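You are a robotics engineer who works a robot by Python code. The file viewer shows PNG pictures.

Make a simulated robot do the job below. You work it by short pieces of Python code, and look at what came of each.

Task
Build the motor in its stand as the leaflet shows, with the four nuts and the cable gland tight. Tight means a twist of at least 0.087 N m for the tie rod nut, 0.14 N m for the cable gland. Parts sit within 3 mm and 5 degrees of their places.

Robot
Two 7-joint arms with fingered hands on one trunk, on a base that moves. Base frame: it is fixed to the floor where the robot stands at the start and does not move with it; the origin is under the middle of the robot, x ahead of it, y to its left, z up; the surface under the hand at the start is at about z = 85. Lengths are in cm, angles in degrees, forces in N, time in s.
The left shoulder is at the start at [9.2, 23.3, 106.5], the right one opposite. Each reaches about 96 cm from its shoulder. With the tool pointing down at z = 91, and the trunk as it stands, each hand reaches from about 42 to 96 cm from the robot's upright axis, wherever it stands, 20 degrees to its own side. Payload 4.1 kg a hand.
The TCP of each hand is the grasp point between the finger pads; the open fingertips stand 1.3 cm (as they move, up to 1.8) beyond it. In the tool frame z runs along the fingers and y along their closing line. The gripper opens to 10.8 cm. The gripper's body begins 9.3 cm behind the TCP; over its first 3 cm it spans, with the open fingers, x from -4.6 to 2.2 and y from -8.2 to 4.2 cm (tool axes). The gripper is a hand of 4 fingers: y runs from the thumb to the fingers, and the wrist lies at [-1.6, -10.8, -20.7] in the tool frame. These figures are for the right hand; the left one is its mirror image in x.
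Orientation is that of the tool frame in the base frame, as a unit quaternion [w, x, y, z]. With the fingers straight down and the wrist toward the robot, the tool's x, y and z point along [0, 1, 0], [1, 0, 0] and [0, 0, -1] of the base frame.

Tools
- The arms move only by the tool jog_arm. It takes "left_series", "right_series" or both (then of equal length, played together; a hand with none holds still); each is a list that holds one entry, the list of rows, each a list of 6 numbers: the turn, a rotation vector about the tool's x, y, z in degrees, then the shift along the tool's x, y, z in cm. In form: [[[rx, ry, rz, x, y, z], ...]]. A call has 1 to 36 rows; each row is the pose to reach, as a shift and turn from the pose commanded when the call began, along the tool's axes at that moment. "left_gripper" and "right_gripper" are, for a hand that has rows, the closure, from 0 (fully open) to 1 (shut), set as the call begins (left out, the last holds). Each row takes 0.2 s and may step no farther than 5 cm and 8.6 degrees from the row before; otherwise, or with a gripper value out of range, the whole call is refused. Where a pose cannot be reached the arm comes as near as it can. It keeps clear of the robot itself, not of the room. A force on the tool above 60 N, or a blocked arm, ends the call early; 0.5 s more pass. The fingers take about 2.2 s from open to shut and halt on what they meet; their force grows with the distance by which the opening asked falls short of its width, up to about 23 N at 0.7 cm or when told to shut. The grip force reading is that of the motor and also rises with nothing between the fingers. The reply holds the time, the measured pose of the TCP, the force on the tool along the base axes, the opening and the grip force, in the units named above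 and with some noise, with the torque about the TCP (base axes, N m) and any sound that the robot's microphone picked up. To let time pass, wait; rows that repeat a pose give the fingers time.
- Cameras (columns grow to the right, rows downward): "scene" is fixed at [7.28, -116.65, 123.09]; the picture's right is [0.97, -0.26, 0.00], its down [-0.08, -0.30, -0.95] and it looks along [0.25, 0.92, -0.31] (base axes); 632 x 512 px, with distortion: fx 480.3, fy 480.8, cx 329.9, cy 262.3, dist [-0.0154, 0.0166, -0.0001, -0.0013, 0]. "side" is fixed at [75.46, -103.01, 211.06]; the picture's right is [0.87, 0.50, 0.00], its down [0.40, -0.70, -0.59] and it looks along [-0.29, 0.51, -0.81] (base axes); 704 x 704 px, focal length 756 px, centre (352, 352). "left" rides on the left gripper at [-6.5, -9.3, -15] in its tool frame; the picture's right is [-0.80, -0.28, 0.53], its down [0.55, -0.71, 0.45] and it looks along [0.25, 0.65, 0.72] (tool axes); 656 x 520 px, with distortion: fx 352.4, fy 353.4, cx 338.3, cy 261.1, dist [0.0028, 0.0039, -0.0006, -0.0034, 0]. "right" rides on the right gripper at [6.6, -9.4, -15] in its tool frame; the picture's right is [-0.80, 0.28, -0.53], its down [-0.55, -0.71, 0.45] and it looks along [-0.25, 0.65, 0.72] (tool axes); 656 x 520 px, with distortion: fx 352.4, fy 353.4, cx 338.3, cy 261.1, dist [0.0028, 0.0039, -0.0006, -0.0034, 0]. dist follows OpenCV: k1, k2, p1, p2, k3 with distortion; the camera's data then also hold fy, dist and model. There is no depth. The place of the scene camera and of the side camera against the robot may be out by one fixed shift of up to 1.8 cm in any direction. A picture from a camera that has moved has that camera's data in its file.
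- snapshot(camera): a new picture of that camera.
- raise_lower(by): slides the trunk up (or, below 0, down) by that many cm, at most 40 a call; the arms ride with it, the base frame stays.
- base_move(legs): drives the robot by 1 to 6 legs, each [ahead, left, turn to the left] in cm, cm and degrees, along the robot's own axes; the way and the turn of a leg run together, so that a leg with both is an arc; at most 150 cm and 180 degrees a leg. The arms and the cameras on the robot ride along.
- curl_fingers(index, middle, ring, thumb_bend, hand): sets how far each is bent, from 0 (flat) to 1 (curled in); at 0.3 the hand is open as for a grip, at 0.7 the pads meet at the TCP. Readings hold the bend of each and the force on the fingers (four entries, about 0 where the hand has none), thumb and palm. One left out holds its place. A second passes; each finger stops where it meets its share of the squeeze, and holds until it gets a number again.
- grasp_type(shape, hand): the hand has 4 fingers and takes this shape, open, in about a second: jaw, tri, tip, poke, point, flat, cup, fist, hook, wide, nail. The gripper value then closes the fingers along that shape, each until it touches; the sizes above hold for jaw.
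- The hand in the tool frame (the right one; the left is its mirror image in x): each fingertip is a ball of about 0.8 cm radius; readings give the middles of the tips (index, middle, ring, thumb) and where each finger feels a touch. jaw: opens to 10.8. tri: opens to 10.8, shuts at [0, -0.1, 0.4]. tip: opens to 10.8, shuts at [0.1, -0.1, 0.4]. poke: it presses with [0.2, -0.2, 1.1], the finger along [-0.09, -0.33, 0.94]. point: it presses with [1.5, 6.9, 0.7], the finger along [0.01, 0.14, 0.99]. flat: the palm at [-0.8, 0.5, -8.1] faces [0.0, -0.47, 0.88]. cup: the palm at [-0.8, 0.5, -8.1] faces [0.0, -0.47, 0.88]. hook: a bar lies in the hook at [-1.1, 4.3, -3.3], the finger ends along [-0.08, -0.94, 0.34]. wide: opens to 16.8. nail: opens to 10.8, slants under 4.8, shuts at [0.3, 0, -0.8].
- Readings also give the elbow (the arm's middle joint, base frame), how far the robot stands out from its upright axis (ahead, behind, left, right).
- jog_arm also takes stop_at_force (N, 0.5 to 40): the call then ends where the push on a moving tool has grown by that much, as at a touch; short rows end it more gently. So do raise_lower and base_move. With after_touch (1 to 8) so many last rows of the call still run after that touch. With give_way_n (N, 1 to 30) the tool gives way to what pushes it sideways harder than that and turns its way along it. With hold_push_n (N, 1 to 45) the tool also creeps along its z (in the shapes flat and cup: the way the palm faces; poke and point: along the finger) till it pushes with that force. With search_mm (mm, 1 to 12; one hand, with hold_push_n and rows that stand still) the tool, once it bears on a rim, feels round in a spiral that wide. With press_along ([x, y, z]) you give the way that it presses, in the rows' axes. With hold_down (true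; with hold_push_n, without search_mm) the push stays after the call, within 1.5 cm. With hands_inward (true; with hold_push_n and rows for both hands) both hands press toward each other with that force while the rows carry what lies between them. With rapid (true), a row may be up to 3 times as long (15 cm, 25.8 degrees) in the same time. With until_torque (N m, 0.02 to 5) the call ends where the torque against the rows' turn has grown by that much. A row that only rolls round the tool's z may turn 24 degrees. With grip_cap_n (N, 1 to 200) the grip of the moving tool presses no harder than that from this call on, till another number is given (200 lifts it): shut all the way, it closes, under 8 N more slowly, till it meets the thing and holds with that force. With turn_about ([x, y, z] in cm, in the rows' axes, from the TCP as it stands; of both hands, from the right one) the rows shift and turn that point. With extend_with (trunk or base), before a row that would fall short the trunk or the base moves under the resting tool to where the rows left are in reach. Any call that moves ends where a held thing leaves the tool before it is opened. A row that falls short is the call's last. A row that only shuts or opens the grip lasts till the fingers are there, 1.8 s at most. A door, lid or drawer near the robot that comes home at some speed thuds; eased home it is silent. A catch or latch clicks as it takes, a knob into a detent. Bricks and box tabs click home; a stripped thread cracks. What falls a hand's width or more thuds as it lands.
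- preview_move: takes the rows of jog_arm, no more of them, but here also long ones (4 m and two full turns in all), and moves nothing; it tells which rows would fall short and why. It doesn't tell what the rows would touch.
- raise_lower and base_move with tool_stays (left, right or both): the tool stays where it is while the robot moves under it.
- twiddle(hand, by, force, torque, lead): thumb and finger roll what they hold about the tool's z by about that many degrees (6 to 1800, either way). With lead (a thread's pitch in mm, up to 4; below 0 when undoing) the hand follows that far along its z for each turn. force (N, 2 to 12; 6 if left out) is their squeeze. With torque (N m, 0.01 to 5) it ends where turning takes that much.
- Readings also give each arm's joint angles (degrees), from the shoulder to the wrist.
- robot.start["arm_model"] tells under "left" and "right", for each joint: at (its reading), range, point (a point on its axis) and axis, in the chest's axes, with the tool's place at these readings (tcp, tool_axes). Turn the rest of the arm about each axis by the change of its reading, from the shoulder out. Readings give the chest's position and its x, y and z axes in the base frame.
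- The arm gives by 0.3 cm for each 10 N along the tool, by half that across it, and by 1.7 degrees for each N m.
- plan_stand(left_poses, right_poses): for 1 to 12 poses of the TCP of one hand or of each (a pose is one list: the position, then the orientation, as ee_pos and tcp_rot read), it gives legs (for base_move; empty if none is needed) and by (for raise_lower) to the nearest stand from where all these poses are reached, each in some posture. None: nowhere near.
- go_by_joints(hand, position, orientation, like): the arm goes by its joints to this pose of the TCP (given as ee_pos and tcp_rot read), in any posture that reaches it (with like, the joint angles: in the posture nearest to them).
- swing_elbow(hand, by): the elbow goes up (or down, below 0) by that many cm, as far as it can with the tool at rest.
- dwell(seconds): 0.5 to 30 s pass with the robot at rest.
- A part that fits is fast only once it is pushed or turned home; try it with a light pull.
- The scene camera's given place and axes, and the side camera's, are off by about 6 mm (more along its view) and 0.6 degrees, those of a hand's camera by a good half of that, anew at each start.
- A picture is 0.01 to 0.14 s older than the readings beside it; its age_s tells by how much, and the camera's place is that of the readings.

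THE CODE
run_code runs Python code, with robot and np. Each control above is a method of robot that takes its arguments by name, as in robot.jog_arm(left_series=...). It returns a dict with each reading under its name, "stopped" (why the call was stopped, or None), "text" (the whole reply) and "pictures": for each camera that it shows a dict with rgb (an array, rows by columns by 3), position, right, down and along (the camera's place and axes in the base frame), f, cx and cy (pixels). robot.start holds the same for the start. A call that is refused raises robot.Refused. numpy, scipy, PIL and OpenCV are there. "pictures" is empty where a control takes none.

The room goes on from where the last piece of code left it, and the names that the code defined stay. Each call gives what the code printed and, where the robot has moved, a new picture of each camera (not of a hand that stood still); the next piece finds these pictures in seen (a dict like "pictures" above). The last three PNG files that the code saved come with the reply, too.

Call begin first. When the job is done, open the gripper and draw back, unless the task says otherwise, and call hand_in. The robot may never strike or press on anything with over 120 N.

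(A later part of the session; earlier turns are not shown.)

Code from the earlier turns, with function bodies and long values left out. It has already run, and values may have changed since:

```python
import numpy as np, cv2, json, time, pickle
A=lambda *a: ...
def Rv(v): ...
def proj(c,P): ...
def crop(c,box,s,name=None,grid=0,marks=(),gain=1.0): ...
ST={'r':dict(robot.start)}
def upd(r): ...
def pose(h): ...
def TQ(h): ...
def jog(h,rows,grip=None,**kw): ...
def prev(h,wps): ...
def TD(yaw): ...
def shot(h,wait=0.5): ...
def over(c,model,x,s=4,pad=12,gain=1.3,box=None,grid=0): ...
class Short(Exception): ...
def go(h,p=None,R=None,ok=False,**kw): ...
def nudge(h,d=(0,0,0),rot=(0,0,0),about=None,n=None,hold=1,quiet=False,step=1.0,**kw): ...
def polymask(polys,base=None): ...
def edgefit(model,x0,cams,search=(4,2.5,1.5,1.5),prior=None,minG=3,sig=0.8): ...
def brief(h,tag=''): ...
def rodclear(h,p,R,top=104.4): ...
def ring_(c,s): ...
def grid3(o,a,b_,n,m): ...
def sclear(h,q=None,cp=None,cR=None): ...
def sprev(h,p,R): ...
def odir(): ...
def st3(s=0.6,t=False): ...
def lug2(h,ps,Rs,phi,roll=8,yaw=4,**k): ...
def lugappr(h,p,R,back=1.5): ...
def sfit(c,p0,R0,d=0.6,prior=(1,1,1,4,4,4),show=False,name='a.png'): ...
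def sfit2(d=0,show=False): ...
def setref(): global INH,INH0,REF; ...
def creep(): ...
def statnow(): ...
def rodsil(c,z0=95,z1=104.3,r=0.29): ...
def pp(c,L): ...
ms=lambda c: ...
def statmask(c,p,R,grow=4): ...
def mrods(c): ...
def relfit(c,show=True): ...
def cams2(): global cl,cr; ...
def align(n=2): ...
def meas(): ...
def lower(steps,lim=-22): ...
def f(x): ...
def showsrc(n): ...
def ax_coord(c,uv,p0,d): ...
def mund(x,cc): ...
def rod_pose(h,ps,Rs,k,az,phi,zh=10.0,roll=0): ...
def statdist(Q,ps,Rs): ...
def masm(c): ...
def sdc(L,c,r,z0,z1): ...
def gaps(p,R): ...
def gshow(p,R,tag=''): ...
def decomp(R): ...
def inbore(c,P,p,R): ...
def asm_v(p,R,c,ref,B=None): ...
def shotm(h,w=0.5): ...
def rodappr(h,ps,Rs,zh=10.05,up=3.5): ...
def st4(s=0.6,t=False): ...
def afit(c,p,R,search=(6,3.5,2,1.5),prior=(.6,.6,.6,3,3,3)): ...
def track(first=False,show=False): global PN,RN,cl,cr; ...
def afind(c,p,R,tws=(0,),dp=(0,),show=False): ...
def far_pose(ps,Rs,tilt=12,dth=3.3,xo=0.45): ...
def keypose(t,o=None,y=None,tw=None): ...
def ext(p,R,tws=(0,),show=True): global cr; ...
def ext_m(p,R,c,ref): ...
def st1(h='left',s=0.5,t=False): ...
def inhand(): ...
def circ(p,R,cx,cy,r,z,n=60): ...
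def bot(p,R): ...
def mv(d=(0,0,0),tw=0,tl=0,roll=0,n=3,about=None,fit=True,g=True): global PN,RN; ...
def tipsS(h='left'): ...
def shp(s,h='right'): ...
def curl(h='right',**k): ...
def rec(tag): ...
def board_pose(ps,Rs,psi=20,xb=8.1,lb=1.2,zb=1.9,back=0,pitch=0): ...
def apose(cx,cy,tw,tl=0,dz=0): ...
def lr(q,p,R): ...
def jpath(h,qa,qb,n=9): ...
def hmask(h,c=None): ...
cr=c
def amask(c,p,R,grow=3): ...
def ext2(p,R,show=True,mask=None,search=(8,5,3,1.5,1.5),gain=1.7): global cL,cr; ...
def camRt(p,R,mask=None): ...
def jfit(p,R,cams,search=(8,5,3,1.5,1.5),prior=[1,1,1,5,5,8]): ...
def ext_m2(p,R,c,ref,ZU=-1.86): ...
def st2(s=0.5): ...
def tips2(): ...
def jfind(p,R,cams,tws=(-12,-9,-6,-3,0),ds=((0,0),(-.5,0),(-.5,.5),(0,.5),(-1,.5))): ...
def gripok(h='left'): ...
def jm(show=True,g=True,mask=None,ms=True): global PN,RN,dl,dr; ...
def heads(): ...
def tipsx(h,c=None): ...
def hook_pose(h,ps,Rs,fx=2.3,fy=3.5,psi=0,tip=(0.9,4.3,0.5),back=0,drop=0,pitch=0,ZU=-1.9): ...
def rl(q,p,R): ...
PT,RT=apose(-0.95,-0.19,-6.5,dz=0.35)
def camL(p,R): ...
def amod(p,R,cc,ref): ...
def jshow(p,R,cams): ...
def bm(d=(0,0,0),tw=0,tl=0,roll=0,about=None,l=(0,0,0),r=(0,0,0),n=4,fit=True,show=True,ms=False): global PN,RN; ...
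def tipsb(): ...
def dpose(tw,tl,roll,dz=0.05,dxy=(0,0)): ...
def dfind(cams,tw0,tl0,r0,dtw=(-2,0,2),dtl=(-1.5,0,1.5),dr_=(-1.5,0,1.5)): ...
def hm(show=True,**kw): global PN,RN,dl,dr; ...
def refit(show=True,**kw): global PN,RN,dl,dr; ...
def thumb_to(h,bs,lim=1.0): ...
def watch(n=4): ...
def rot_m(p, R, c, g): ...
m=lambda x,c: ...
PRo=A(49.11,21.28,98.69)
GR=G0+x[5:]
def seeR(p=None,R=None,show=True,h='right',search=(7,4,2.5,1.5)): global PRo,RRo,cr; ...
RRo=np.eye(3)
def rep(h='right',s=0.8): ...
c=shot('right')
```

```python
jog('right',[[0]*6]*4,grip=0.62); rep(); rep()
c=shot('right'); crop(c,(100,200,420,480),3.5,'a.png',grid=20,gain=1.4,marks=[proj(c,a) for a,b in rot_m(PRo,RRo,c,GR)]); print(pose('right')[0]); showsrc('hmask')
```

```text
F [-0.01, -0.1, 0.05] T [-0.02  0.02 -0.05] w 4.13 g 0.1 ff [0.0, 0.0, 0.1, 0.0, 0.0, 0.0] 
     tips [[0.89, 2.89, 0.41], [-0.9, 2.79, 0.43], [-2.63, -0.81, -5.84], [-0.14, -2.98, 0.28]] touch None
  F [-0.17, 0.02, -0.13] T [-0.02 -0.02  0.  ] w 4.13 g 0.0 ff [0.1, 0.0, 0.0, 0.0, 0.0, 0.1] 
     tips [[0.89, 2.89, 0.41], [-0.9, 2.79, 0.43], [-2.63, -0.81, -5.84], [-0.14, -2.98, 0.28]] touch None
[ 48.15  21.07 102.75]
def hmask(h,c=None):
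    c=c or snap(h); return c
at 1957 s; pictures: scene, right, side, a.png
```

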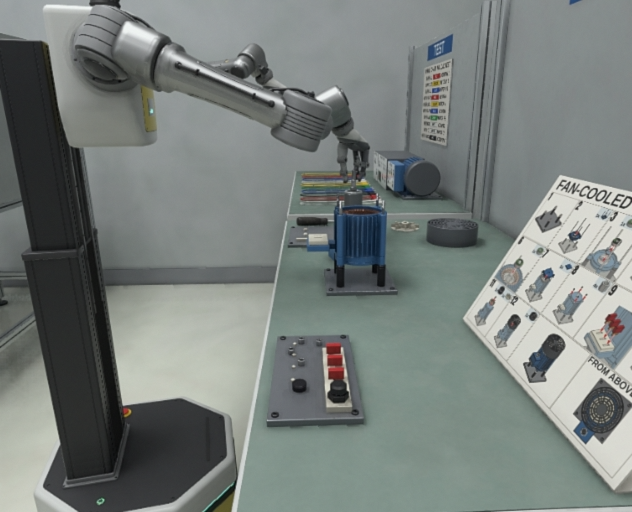

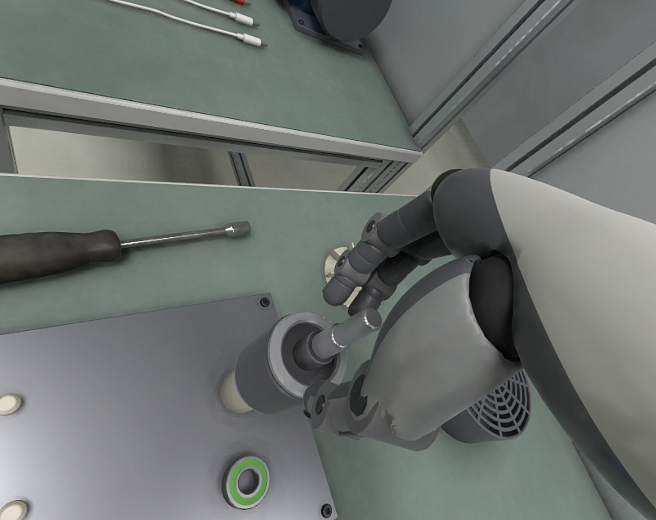

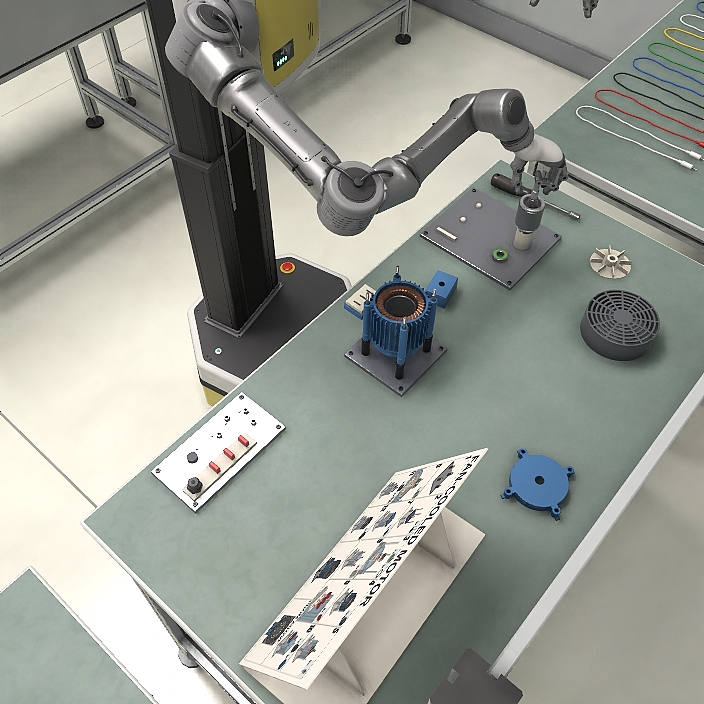

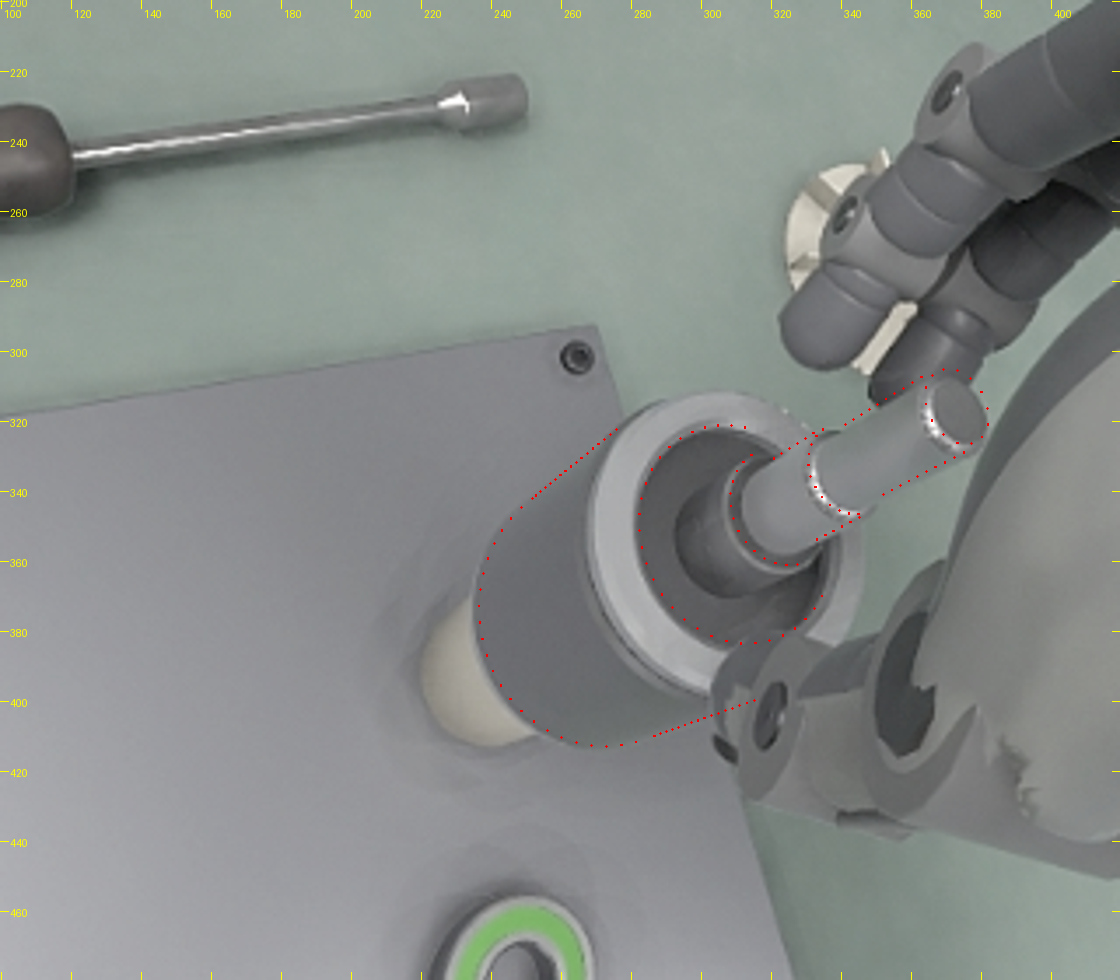

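```python
R=TD(35); T=A(PRo[0],PRo[1],97.8)-R@A(0.0,0.05,0)
go('right',A(T[0],T[1],103),R); jog('right',[[0]*6]*2,grip=0.28); print(ST['r']['right_gripper_width'])
go('right',T,R,step=0.8,stop_at_force=4)
rep()
jog('right',[[0]*6]*3,grip=1.0,grip_cap_n=9); rep(s=1.0)
jog('right',[[0]*6]*3,grip=1.0,grip_cap_n=16); rep(s=1.0)
c=shot('right'); crop(c,(100,170,460,480),3.2,'a.png',grid=20,gain=1.4,marks=[proj(c,a) for a,b in rot_m(PRo,RRo,c,GR)]); print(pose('right')[0])
```

```text
[r] t=1958 p=[ 49.9   21.09 103.1 ] yaw=34.7 tilt=0.3 F=[ 1.  -0.9  0.9] T=[0.03 0.05 0.02] w=4.13 g=0.1 ff=[0.0, 0.0, 0.1, 0.0, 0.0, 0.0]  
7.62
[r] t=1961 p=[49.07 21.42 97.77] yaw=35.2 tilt=0.4 F=[ 0.2 -0.4  0.3] T=[0.   0.02 0.01] w=7.62 g=0.1 ff=[0.0, 0.0, 0.0, 0.1, 0.0, 0.0]  
  F [0.14, -0.26, 0.16] T [0.02 0.01 0.04] w 7.62 g 0.1 ff [0.1, 0.1, 0.0, 0.0, 0.1, 0.0] 
     tips [[0.93, 4.59, 0.37], [-0.9, 4.6, 0.35], [-2.63, -0.81, -5.84], [-0.47, -4.65, 0.34]] touch None
  F [0.27, -0.22, 0.11] T [ 0.01 -0.03  0.02] w 4.71 g 9.1 ff [4.4, 4.9, 0.0, 0.0, 9.2, 0.0] 
     tips [[1.01, 3.13, 0.4], [-0.91, 3.15, 0.49], [-2.7, -0.4, -6.99], [-0.23, -3.43, 0.3]] touch [[0.79, 2.55, 0.4], [-0.77, 2.63, 0.5], None, [-0.28, -2.82, 0.33]]
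  F [0.25, -0.17, 0.12] T [-0.04  0.02  0.02] w 4.71 g 15.7 ff [7.6, 7.9, 0.0, 0.0, 15.4, 0.0] 
     tips [[0.86, 2.98, 0.46], [-0.96, 3.09, 0.49], [-2.7, -0.4, -6.99], [-0.23, -3.43, 0.3]] touch [[0.82, 2.59, 0.45], [-0.82, 2.48, 0.43], None, [-0.3, -2.82, 0.37]]
[49.08 21.38 97.77]
at 1968 s; pictures: scene, right, side, a.png
```

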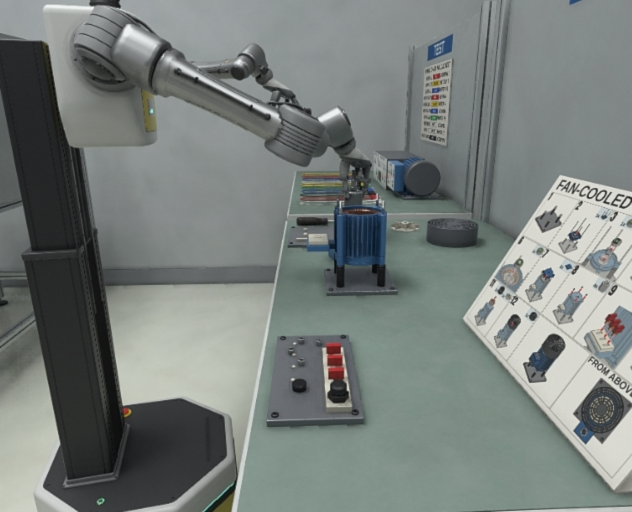

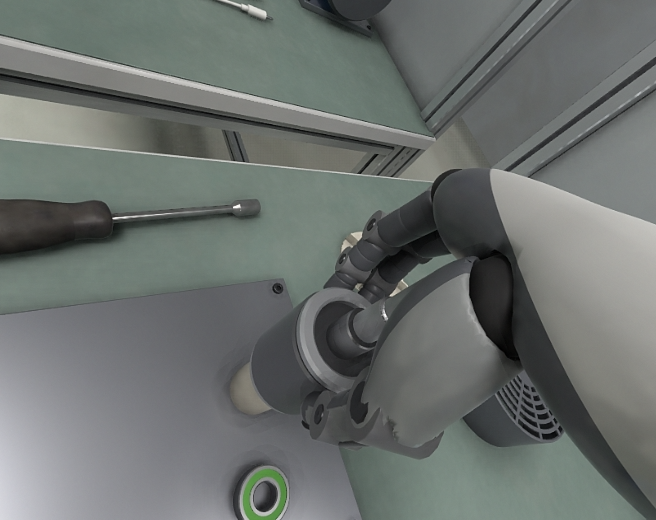

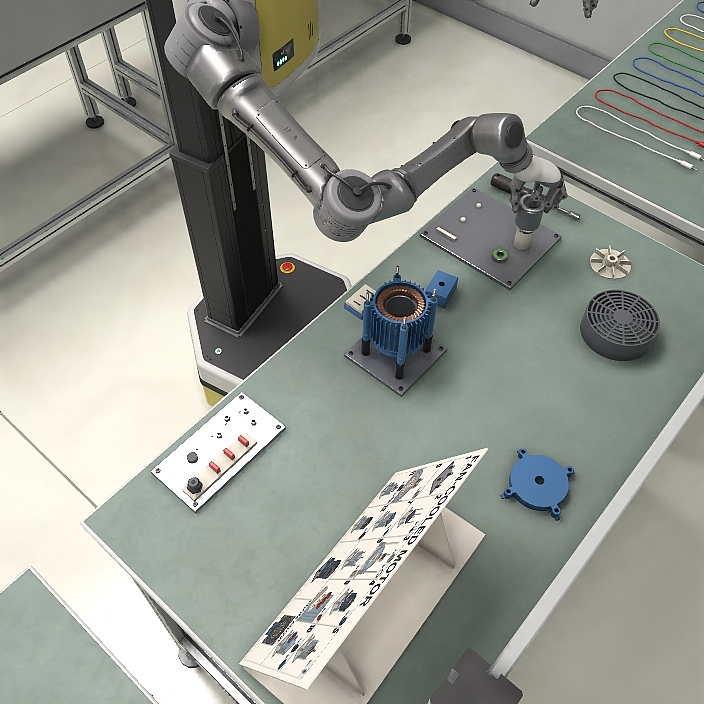

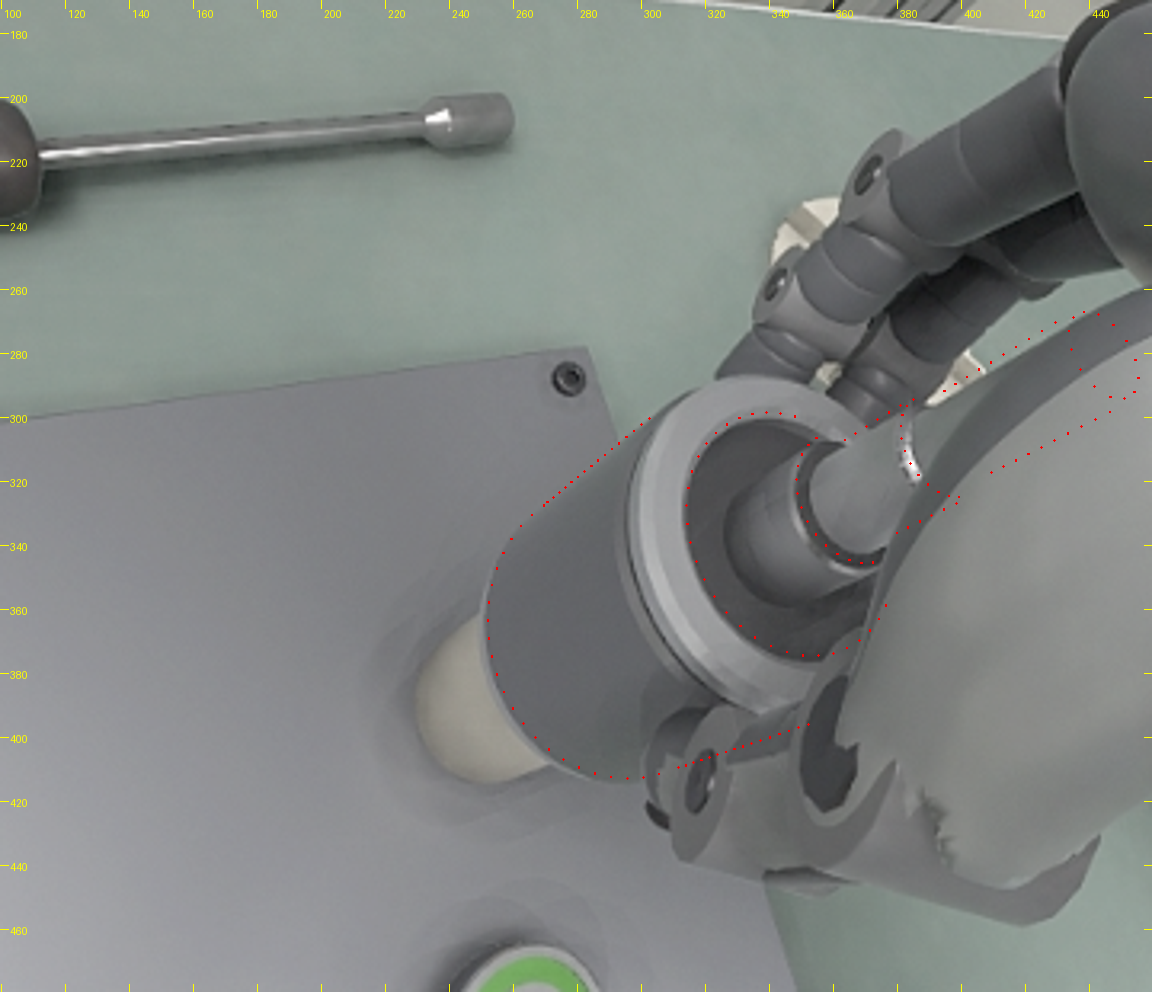

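```python
RM=polymask if False else None
def seeR(show=True,h='right',search=(7,4,2.5,1.5),wait=0.5):
    global PRo,RRo,cr,RT
    c=shot(h,wait); c['mask']=RMASK; cr=c
    tp,tR=c['tp0'],c['tR0']
    p,R=tp+tR@RT[0],tR@RT[1]
    m=lambda x,cc:rot_m(p+x[:3],Rv([x[3],x[4],0])@R,cc,GR)[3:]
    x,inf=edgefit(m,np.zeros(5),[c],search=search,prior=[.2,.2,.6,2,2]); PRo=p+x[:3]; RRo=Rv([x[3],x[4],0])@R
    RT=((PRo-tp)@tR,tR.T@RRo)
    print('   rotor',PRo.round(2),'tilt',np.degrees(RRo[:2,2]).round(1),'in tool',RT[0].round(2),inf)
    if show: over(c,m,x,4.5,pad=40).save('a.png')
M=np.zeros((520,656),np.uint8)
cv2.fillPoly(M,[np.array([(656,150),(440,165),(340,230),(322,286),(345,290),(372,305),(385,320),(366,362),(335,388),(298,392),(298,520),(656,520)])],1); RMASK=M
tp,tR=pose('right'); RT=((PRo-tp)@tR,tR.T@np.eye(3))
jog('right',[[0]*6]*3,grip=1.0,grip_cap_n=200); rep(s=1.0); seeR(False)
for k in range(4):
    nudge('right',(0,0,0.4),n=2,quiet=True); rep(); seeR(k==3)
```

```text
F [-0.12, -0.03, 0.26] T [-0.02  0.01  0.05] w 4.42 g 23.0 ff [11.5, 10.5, 0.0, 0.1, 22.5, 0.0] 
     tips [[0.86, 2.98, 0.46], [-0.97, 3.01, 0.38], [-2.7, -0.4, -6.99], [-0.4, -3.31, 0.26]] touch [[0.76, 2.55, 0.39], [-0.88, 2.54, 0.51], None, [-0.21, -2.78, 0.34]]
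   rotor [49.04 21.22 98.66] tilt [ 0.  -0.2] in tool [-0.12 -0.12 -0.89] used 77/124 med 0.19px in 0.90
  F [0.16, 1.2, -9.42] T [ 0.04  0.04 -0.01] w 4.33 g 22.9 ff [11.3, 10.8, 0.0, 0.0, 21.2, 0.0] 
     tips [[0.86, 2.98, 0.46], [-0.95, 2.96, 0.39], [-2.7, -0.4, -6.99], [-0.4, -3.31, 0.26]] touch [[0.83, 2.59, 0.37], [-0.78, 2.57, 0.42], None, [-0.32, -2.82, 0.29]]
   rotor [49.11 21.25 98.73] tilt [ 0.1 -0.4] in tool [-0.1  -0.05 -0.94] used 78/124 med 0.22px in 0.92
  F [-0.4, -0.21, -11.88] T [ 0.01  0.05 -0.01] w 4.32 g 23.3 ff [10.8, 10.3, 0.0, 0.0, 21.3, 0.0] 
     tips [[0.86, 2.98, 0.46], [-1.02, 2.94, 0.34], [-2.7, -0.4, -6.99], [-0.4, -3.31, 0.26]] touch [[0.82, 2.59, 0.35], [-0.83, 2.63, 0.4], None, [-0.34, -2.8, 0.25]]
   rotor [49.13 21.25 99.05] tilt [0.  0.1] in tool [-0.13 -0.01 -0.86] used 79/124 med 0.22px in 0.90
  F [-0.28, -0.19, -11.75] T [0.   0.   0.02] w 4.32 g 23.1 ff [10.9, 10.1, 0.0, 0.0, 21.2, 0.0] 
     tips [[0.86, 2.98, 0.46], [-1.02, 2.94, 0.34], [-2.7, -0.4, -6.99], [-0.4, -3.31, 0.26]] touch [[0.84, 2.61, 0.44], [-0.8, 2.64, 0.38], None, [-0.32, -2.81, 0.31]]
   rotor [49.18 21.17 99.67] tilt [ 0.3 -0.1] in tool [-0.09 -0.01 -0.86] used 78/124 med 0.23px in 0.88
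  F [-0.18, 0.1, -12.02] T [ 0.03 -0.02 -0.02] w 4.19 g 23.5 ff [10.7, 10.8, 0.1, 0.0, 20.6, 0.0] 
     tips [[0.95, 2.95, 0.44], [-0.9, 3.11, 0.52], [-2.7, -0.4, -6.99], [-0.4, -3.31, 0.26]] touch [[0.79, 2.63, 0.44], [-0.81, 2.65, 0.53], None, [-0.26, -2.8, 0.26]]
   rotor [ 49.15  21.28 100.02] tilt [0.3 0.2] in tool [-0.09 -0.02 -0.82] used 78/124 med 0.22px in 0.94
at 1980 s; pictures: scene, right, side, a.png
```

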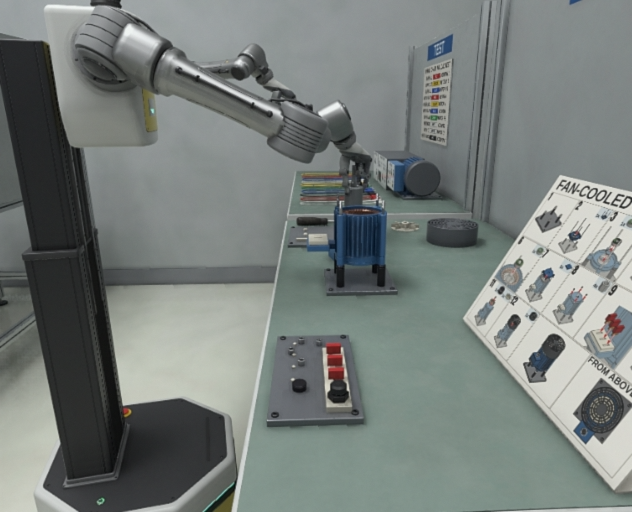

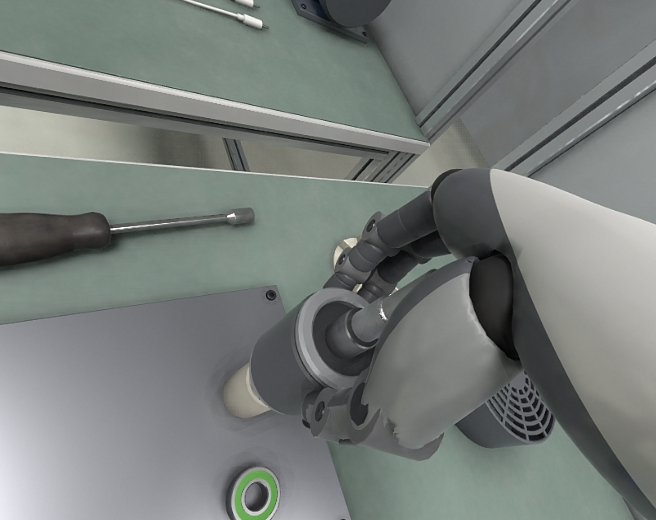

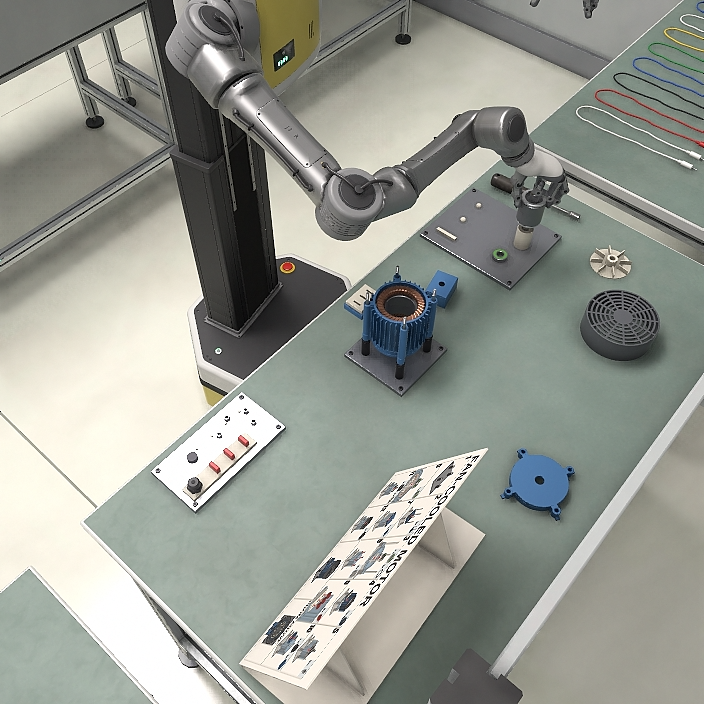

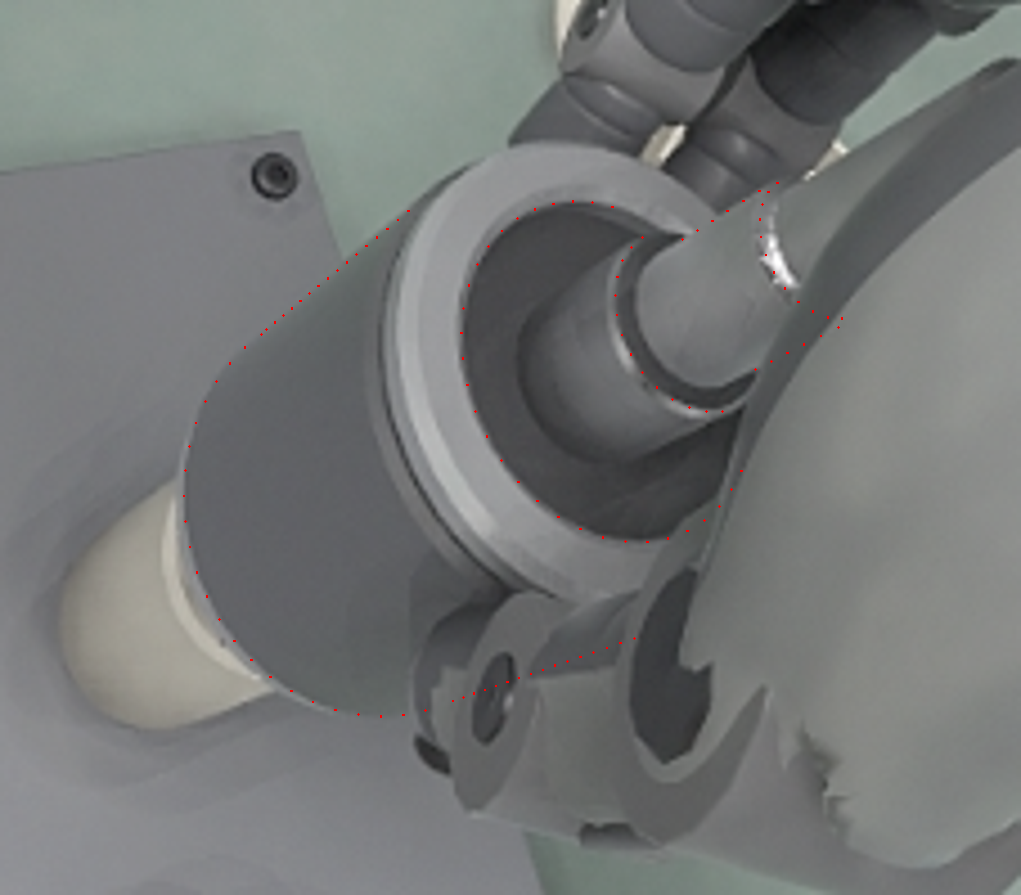

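```python
for k in range(3):
    jog('right',[[0,0,0,0,0,-z] for z in (0.3,1.0,1.7,2.0,2.0,1.7,1.0,0.3,0,0)]); seeR(False)
upd(robot.dwell(seconds=8)); seeR(False); rep()
nudge('right',(0,0,-0.85),n=3,quiet=True); seeR(False)
for cap in (20,18,16,14,12,10):
    jog('right',[[0]*6]*2,grip=1.0,grip_cap_n=cap); f_=rep(s=1.0); seeR(False)
    if f_[2]>-10.8: break
print('cap',cap)
```

```text
rotor [ 49.17  21.28 100.01] tilt [0.5 0.4] in tool [-0.08 -0.08 -0.77] used 79/124 med 0.20px in 0.92
   rotor [ 48.97  21.21 100.15] tilt [-0.   0.2] in tool [-0.11 -0.16 -0.71] used 80/124 med 0.21px in 0.93
   rotor [ 49.05  21.21 100.23] tilt [-0.1 -0. ] in tool [ 0.02 -0.02 -0.78] used 81/124 med 0.24px in 0.93
   rotor [ 49.06  21.2  100.23] tilt [-0.2 -0.1] in tool [ 0.01 -0.02 -0.77] used 80/124 med 0.25px in 0.95
  F [0.47, 0.65, -11.91] T [ 0.07 -0.03  0.  ] w 4.19 g 22.8 ff [10.9, 10.8, 0.0, 0.1, 20.9, 0.1] 
     tips [[1.07, 3.03, 0.49], [-0.86, 3.15, 0.53], [-2.7, -0.4, -6.99], [-0.4, -3.31, 0.26]] touch [[0.8, 2.57, 0.49], [-0.79, 2.56, 0.52], None, [-0.32, -2.84, 0.3]]
   rotor [49.08 21.21 99.26] tilt [-0.   0.2] in tool [-0.04 -0.04 -0.63] used 81/124 med 0.21px in 0.95
  F [0.05, 0.12, -12.3] T [ 0.04 -0.01 -0.01] w 4.3 g 20.1 ff [9.1, 9.6, 0.0, 0.1, 18.2, 0.0] 
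     tips [[1.05, 2.99, 0.4], [-1.0, 2.97, 0.46], [-2.7, -0.4, -6.99], [-0.4, -3.31, 0.26]] touch [[0.89, 2.63, 0.39], [-0.77, 2.69, 0.46], None, [-0.29, -2.72, 0.3]]
   rotor [49.08 21.21 99.21] tilt [0.  0.2] in tool [-0.04 -0.04 -0.58] used 81/124 med 0.21px in 0.93
  F [0.09, 0.07, -12.25] T [ 0.03 -0.02  0.03] w 4.36 g 17.8 ff [8.8, 9.0, 0.1, 0.0, 16.9, 0.0] 
     tips [[1.05, 2.99, 0.4], [-0.91, 3.12, 0.54], [-2.7, -0.4, -6.99], [-0.4, -3.31, 0.26]] touch [[0.9, 2.62, 0.43], [-0.85, 2.67, 0.53], None, [-0.33, -2.87, 0.32]]
   rotor [49.07 21.22 99.19] tilt [-0.   0.2] in tool [-0.03 -0.04 -0.56] used 81/124 med 0.19px in 0.90
  F [0.04, -0.17, -12.05] T [ 0.02  0.01 -0.03] w 4.37 g 15.7 ff [8.0, 7.8, 0.1, 0.1, 15.1, 0.1] 
     tips [[1.07, 2.96, 0.55], [-0.91, 3.12, 0.54], [-2.7, -0.4, -6.99], [-0.4, -3.31, 0.26]] touch [[0.81, 2.7, 0.44], [-0.79, 2.54, 0.52], None, [-0.33, -2.81, 0.37]]
   rotor [49.07 21.21 98.94] tilt [-0.   0.2] in tool [-0.04 -0.05 -0.31] used 86/124 med 0.22px in 0.87
  F [0.48, 1.11, -1.04] T [ 0.08 -0.03 -0.04] w 4.47 g 13.7 ff [8.0, 7.4, 0.1, 0.0, 13.0, 0.0] 
     tips [[0.9, 2.94, 0.38], [-0.86, 2.94, 0.42], [-2.7, -0.4, -6.99], [-0.28, -3.19, 0.24]] touch [[0.7, 2.51, 0.54], [-0.81, 2.56, 0.47], None, [-0.29, -2.66, 0.31]]
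   rotor [49.11 21.22 98.68] tilt [0. 0.] in tool [-0.07 -0.13  0.23] used 94/124 med 0.26px in 0.85
cap 14
at 2011 s; pictures: scene, right, side
```

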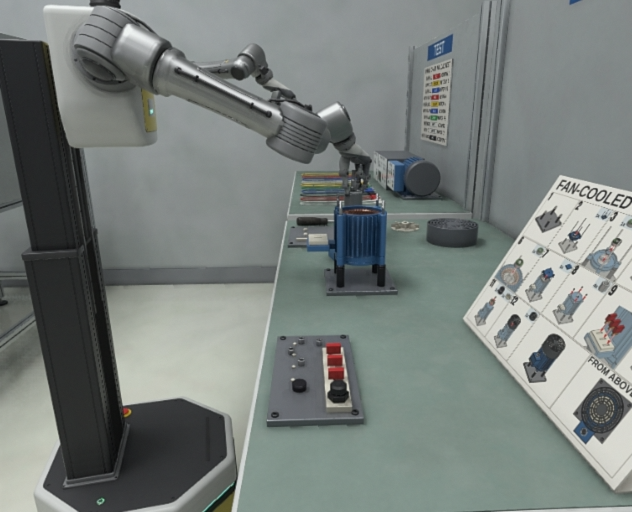

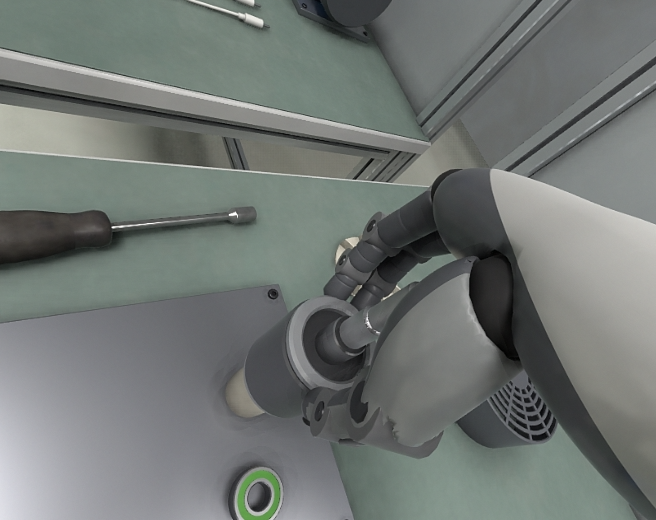

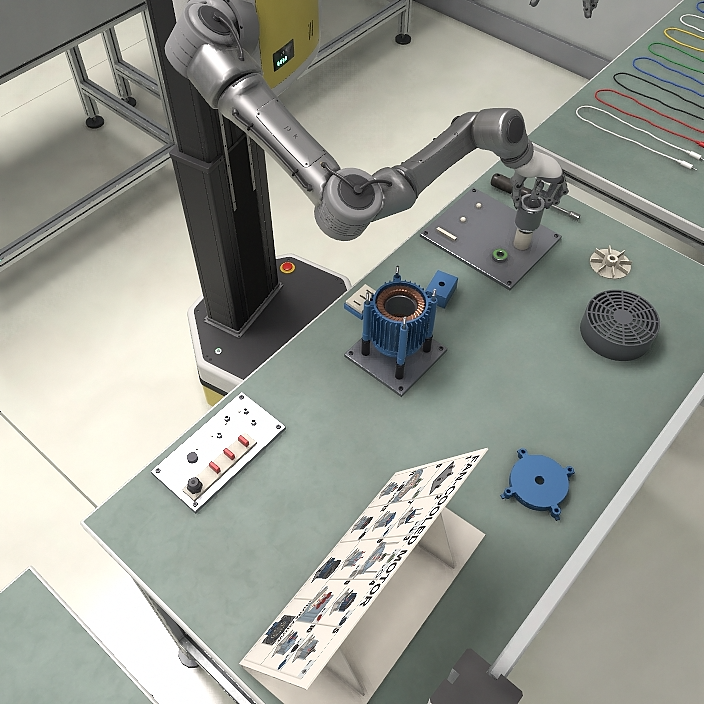

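```python
jog('right',[[0]*6]*2,grip=0.3); seeR(False)
R=TD(35); T=A(PRo[0],PRo[1],97.2)-R@A(0.0,0.0,0)
go('right',T,R,step=0.4,stop_at_force=3); rep()
tp,tR=pose('right'); RT=((PRo-tp)@tR,tR.T@np.eye(3))
jog('right',[[0]*6]*3,grip=0.68,grip_cap_n=9); rep(s=1.0)
jog('right',[[0]*6]*3,grip_cap_n=200); rep(s=1.0); seeR()
for p in (A(49,21,106),A(41,-6,116),A(38.2,-19.4,116),A(38.2,-19.4,103)):
    sprev('right',p,TD(35))
print(prev('right',[(A(49.1,21.2,106),R),(A(41,-6,116),R),(A(38.2,-19.4,116),R),(A(38.2,-19.4,103),R)]))
for y in (35,45,57.6): print(y,rodclear('right',A(38.2,-19.4,102.5),TD(y)))
```

```text
rotor [49.06 21.12 98.76] tilt [-0.3 -0.4] in tool [-0.03 -0.08  0.28] used 97/124 med 0.31px in 0.86
[r] t=2015 p=[48.98 21.18 96.76] yaw=34.7 tilt=0.3 F=[-0.2  0.3  0.1] T=[0.   0.03 0.02] w=7.85 g=0.1 ff=[0.0, 0.0, 0.1, 0.1, 0.1, 0.0]  
  F [-0.33, -0.05, 0.07] T [-0.01 -0.03 -0.03] w 7.85 g 0.0 ff [0.1, 0.1, 0.1, 0.0, 0.0, 0.1] 
     tips [[0.94, 4.58, 0.51], [-0.88, 4.61, 0.41], [-2.7, -0.76, -5.98], [-0.54, -4.56, 0.31]] touch None
  F [1.66, 1.47, 0.16] T [ 0.04 -0.03  0.05] w 4.78 g 9.0 ff [4.5, 5.2, 0.1, 0.0, 7.4, 0.1] 
     tips [[0.91, 3.23, 0.45], [-1.07, 3.25, 0.5], [-2.63, -0.48, -7.12], [-0.36, -3.32, 0.33]] touch [[0.83, 2.7, 0.49], [-0.77, 2.6, 0.57], None, [-0.32, -2.66, 0.2]]
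  F [2.62, 0.01, 0.09] T [ 0.03 -0.06 -0.05] w 4.44 g 23.4 ff [11.3, 12.7, 0.1, 0.0, 21.8, 0.0] 
     tips [[0.98, 3.1, 0.41], [-0.89, 3.03, 0.41], [-2.63, -0.48, -7.12], [-0.27, -3.17, 0.3]] touch [[0.87, 2.66, 0.37], [-0.75, 2.72, 0.37], None, [-0.28, -2.71, 0.25]]
   rotor [49.05 21.17 98.67] tilt [-0.3 -0.5] in tool [-0.02  0.01 -1.92] used 65/124 med 0.17px in 0.91
   right q [ 65.  27. -64.  99.  44. -70.  48.] e0.00 {'rotor': 15.6, 'rods': 10.1, 'leaf': 41.9, 'lid': 26.6, 'bench': 26.4}
   right q [ 56.  71. -49. 129.  67. -65.  38.] e0.00 {'rotor': 41.1, 'rods': 23.5, 'leaf': 46.5, 'lid': 39.6, 'bench': 36.0}
   right q [ 47.  92. -46. 128.  83. -49.  19.] e0.00 {'rotor': 52.3, 'rods': 23.5, 'leaf': 40.4, 'lid': 43.8, 'bench': 42.9}
   right q [ 39.  85. -57. 124.  63. -38.  24.] e0.00 {'rotor': 46.5, 'rods': 10.6, 'leaf': 34.4, 'lid': 32.5, 'bench': 29.9}
every row is in reach
right fingertips at the last pose, as now bent (base frame): [[40.3, -16.8, 102.4], [41.4, -18.4, 102.4], [39.5, -21.9, 109.9], [35.9, -21.5, 102.5]]
35 [1.36 4.15 1.25 5.42]
45 [1.4  4.59 1.22 4.95]
57.6 [1.9  4.12 1.78 4.12]
at 2022 s; pictures: scene, right, side, a.png
```

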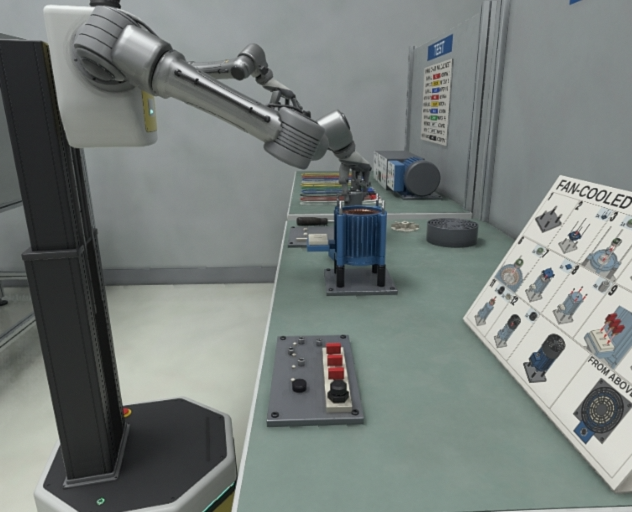

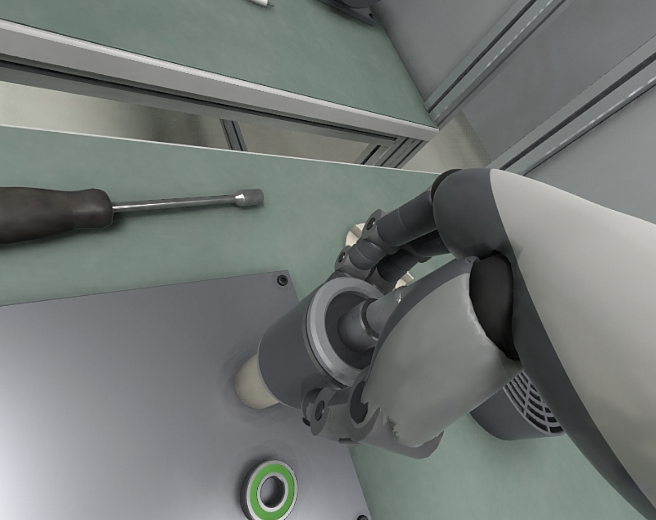

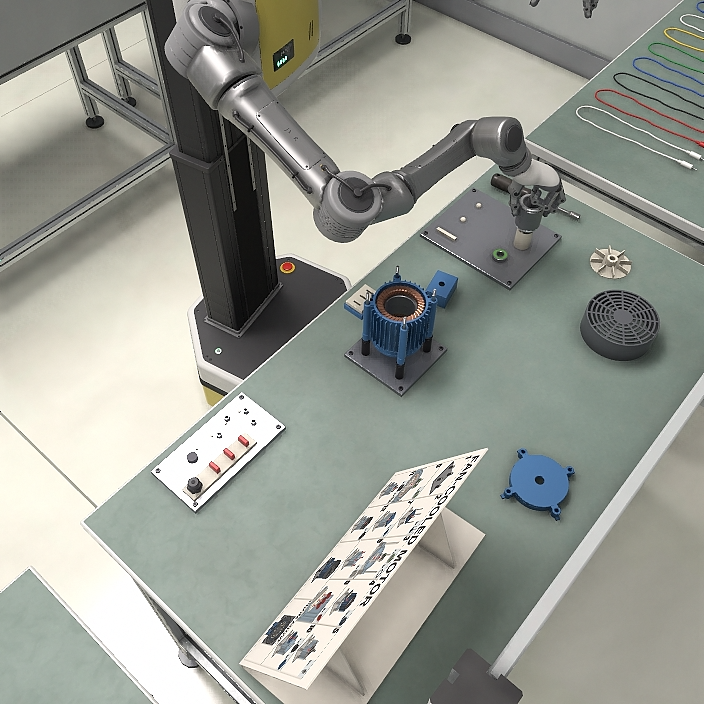

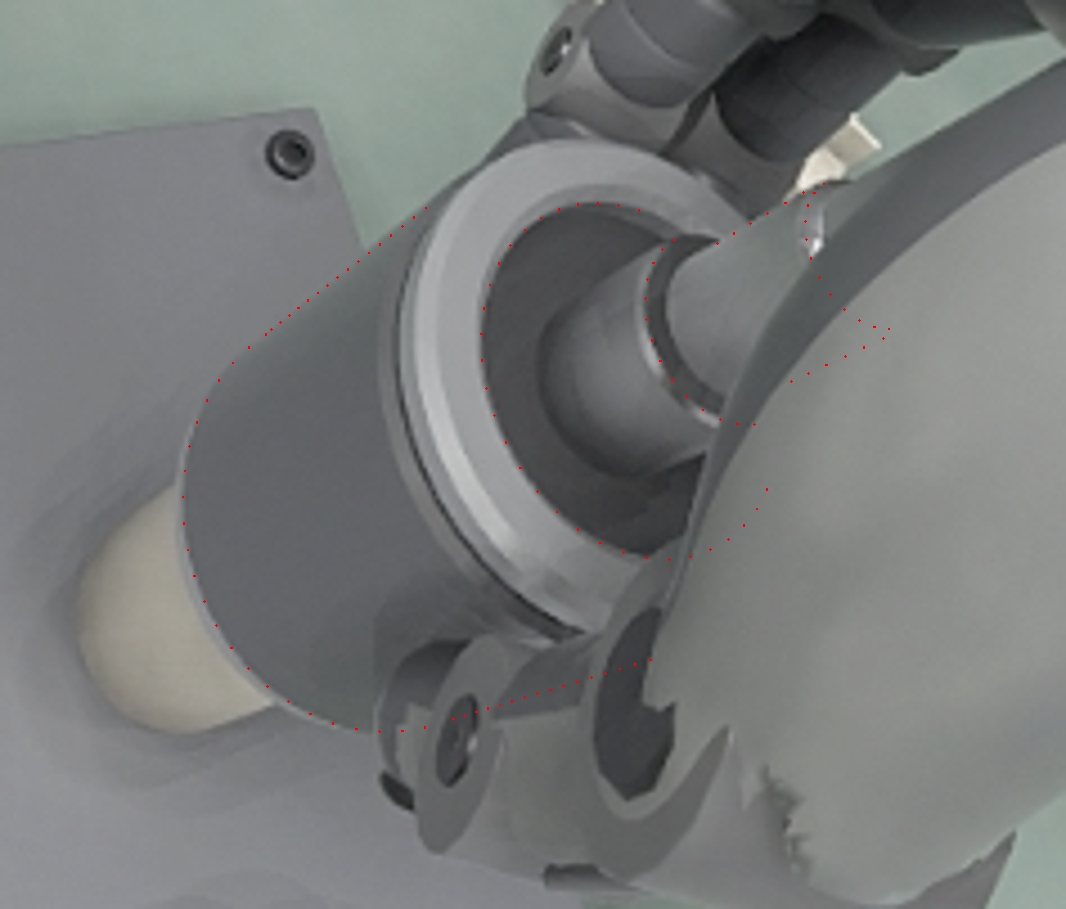

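```python
def smooth(h,d,n,rot=(0,0,0),about=None,hold=1,quiet=False,**kw):
    p,R=pose(h); d=A(d); rot=A(rot); ab=p if about is None else A(about); rows=[]
    for k in range(1,n+1):
        t=k/n; s=0.5-0.5*np.cos(np.pi*t); Q=Rv(rot*s); pk=Q@(p-ab)+ab+d*s
        rows.append(list(R.T@rot*s)+list(R.T@(pk-p)))
    r=jog(h,rows+[rows[-1]]*hold,**kw)
    if not quiet: brief(h)
    if r['stopped'] and not kw.get('stop_at_force') and not kw.get('until_torque'): raise Short(str(r['stopped']))
    return r
smooth('right',(0.07,0.02,2.5),8); f_=rep(); seeR(False)
assert RT[0][2]<-1.6 and f_[2]<-10.5
smooth('right',(0,0,6.0),12); f_=rep(); seeR()
```

```text
[r] t=2024 p=[49.01 21.22 99.13] yaw=34.7 tilt=0.5 F=[  0.    0.  -11.3] T=[-0.01  0.    0.  ] w=4.32 g=22.7 ff=[10.3, 11.6, 0.0, 0.1, 21.5, 0.0]  
  F [-0.49, -0.14, -11.67] T [-0.05  0.   -0.02] w 4.32 g 23.0 ff [10.1, 11.5, 0.0, 0.1, 21.7, 0.1] 
     tips [[0.98, 3.1, 0.41], [-0.91, 3.1, 0.5], [-2.63, -0.48, -7.12], [-0.22, -3.3, 0.27]] touch [[0.87, 2.6, 0.44], [-0.82, 2.57, 0.56], None, [-0.22, -2.68, 0.29]]
   rotor [ 49.02  21.21 100.96] tilt [-0.3 -0.1] in tool [-0.02 -0.02 -1.84] used 66/124 med 0.18px in 0.91
[r] t=2028 p=[ 49.07  21.11 105.16] yaw=34.7 tilt=0.5 F=[  0.1   0.2 -11.1] T=[-0.01  0.03  0.03] w=4.23 g=23.5 ff=[10.3, 10.6, 0.1, 0.0, 20.9, 0.0]  
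  F [-0.05, 0.07, -11.8] T [-0.01 -0.02  0.03] w 4.23 g 23.2 ff [10.2, 10.7, 0.0, 0.0, 20.9, 0.0] 
     tips [[0.98, 3.1, 0.41], [-0.9, 3.17, 0.44], [-2.63, -0.48, -7.12], [-0.22, -3.3, 0.27]] touch [[0.79, 2.59, 0.39], [-0.77, 2.58, 0.44], None, [-0.35, -2.66, 0.25]]
   rotor [ 49.02  21.13 106.94] tilt [-0.9  1.2] in tool [ 0.03 -0.03 -1.79] used 66/124 med 0.18px in 0.95
at 2030 s; pictures: scene, right, side, a.png
```

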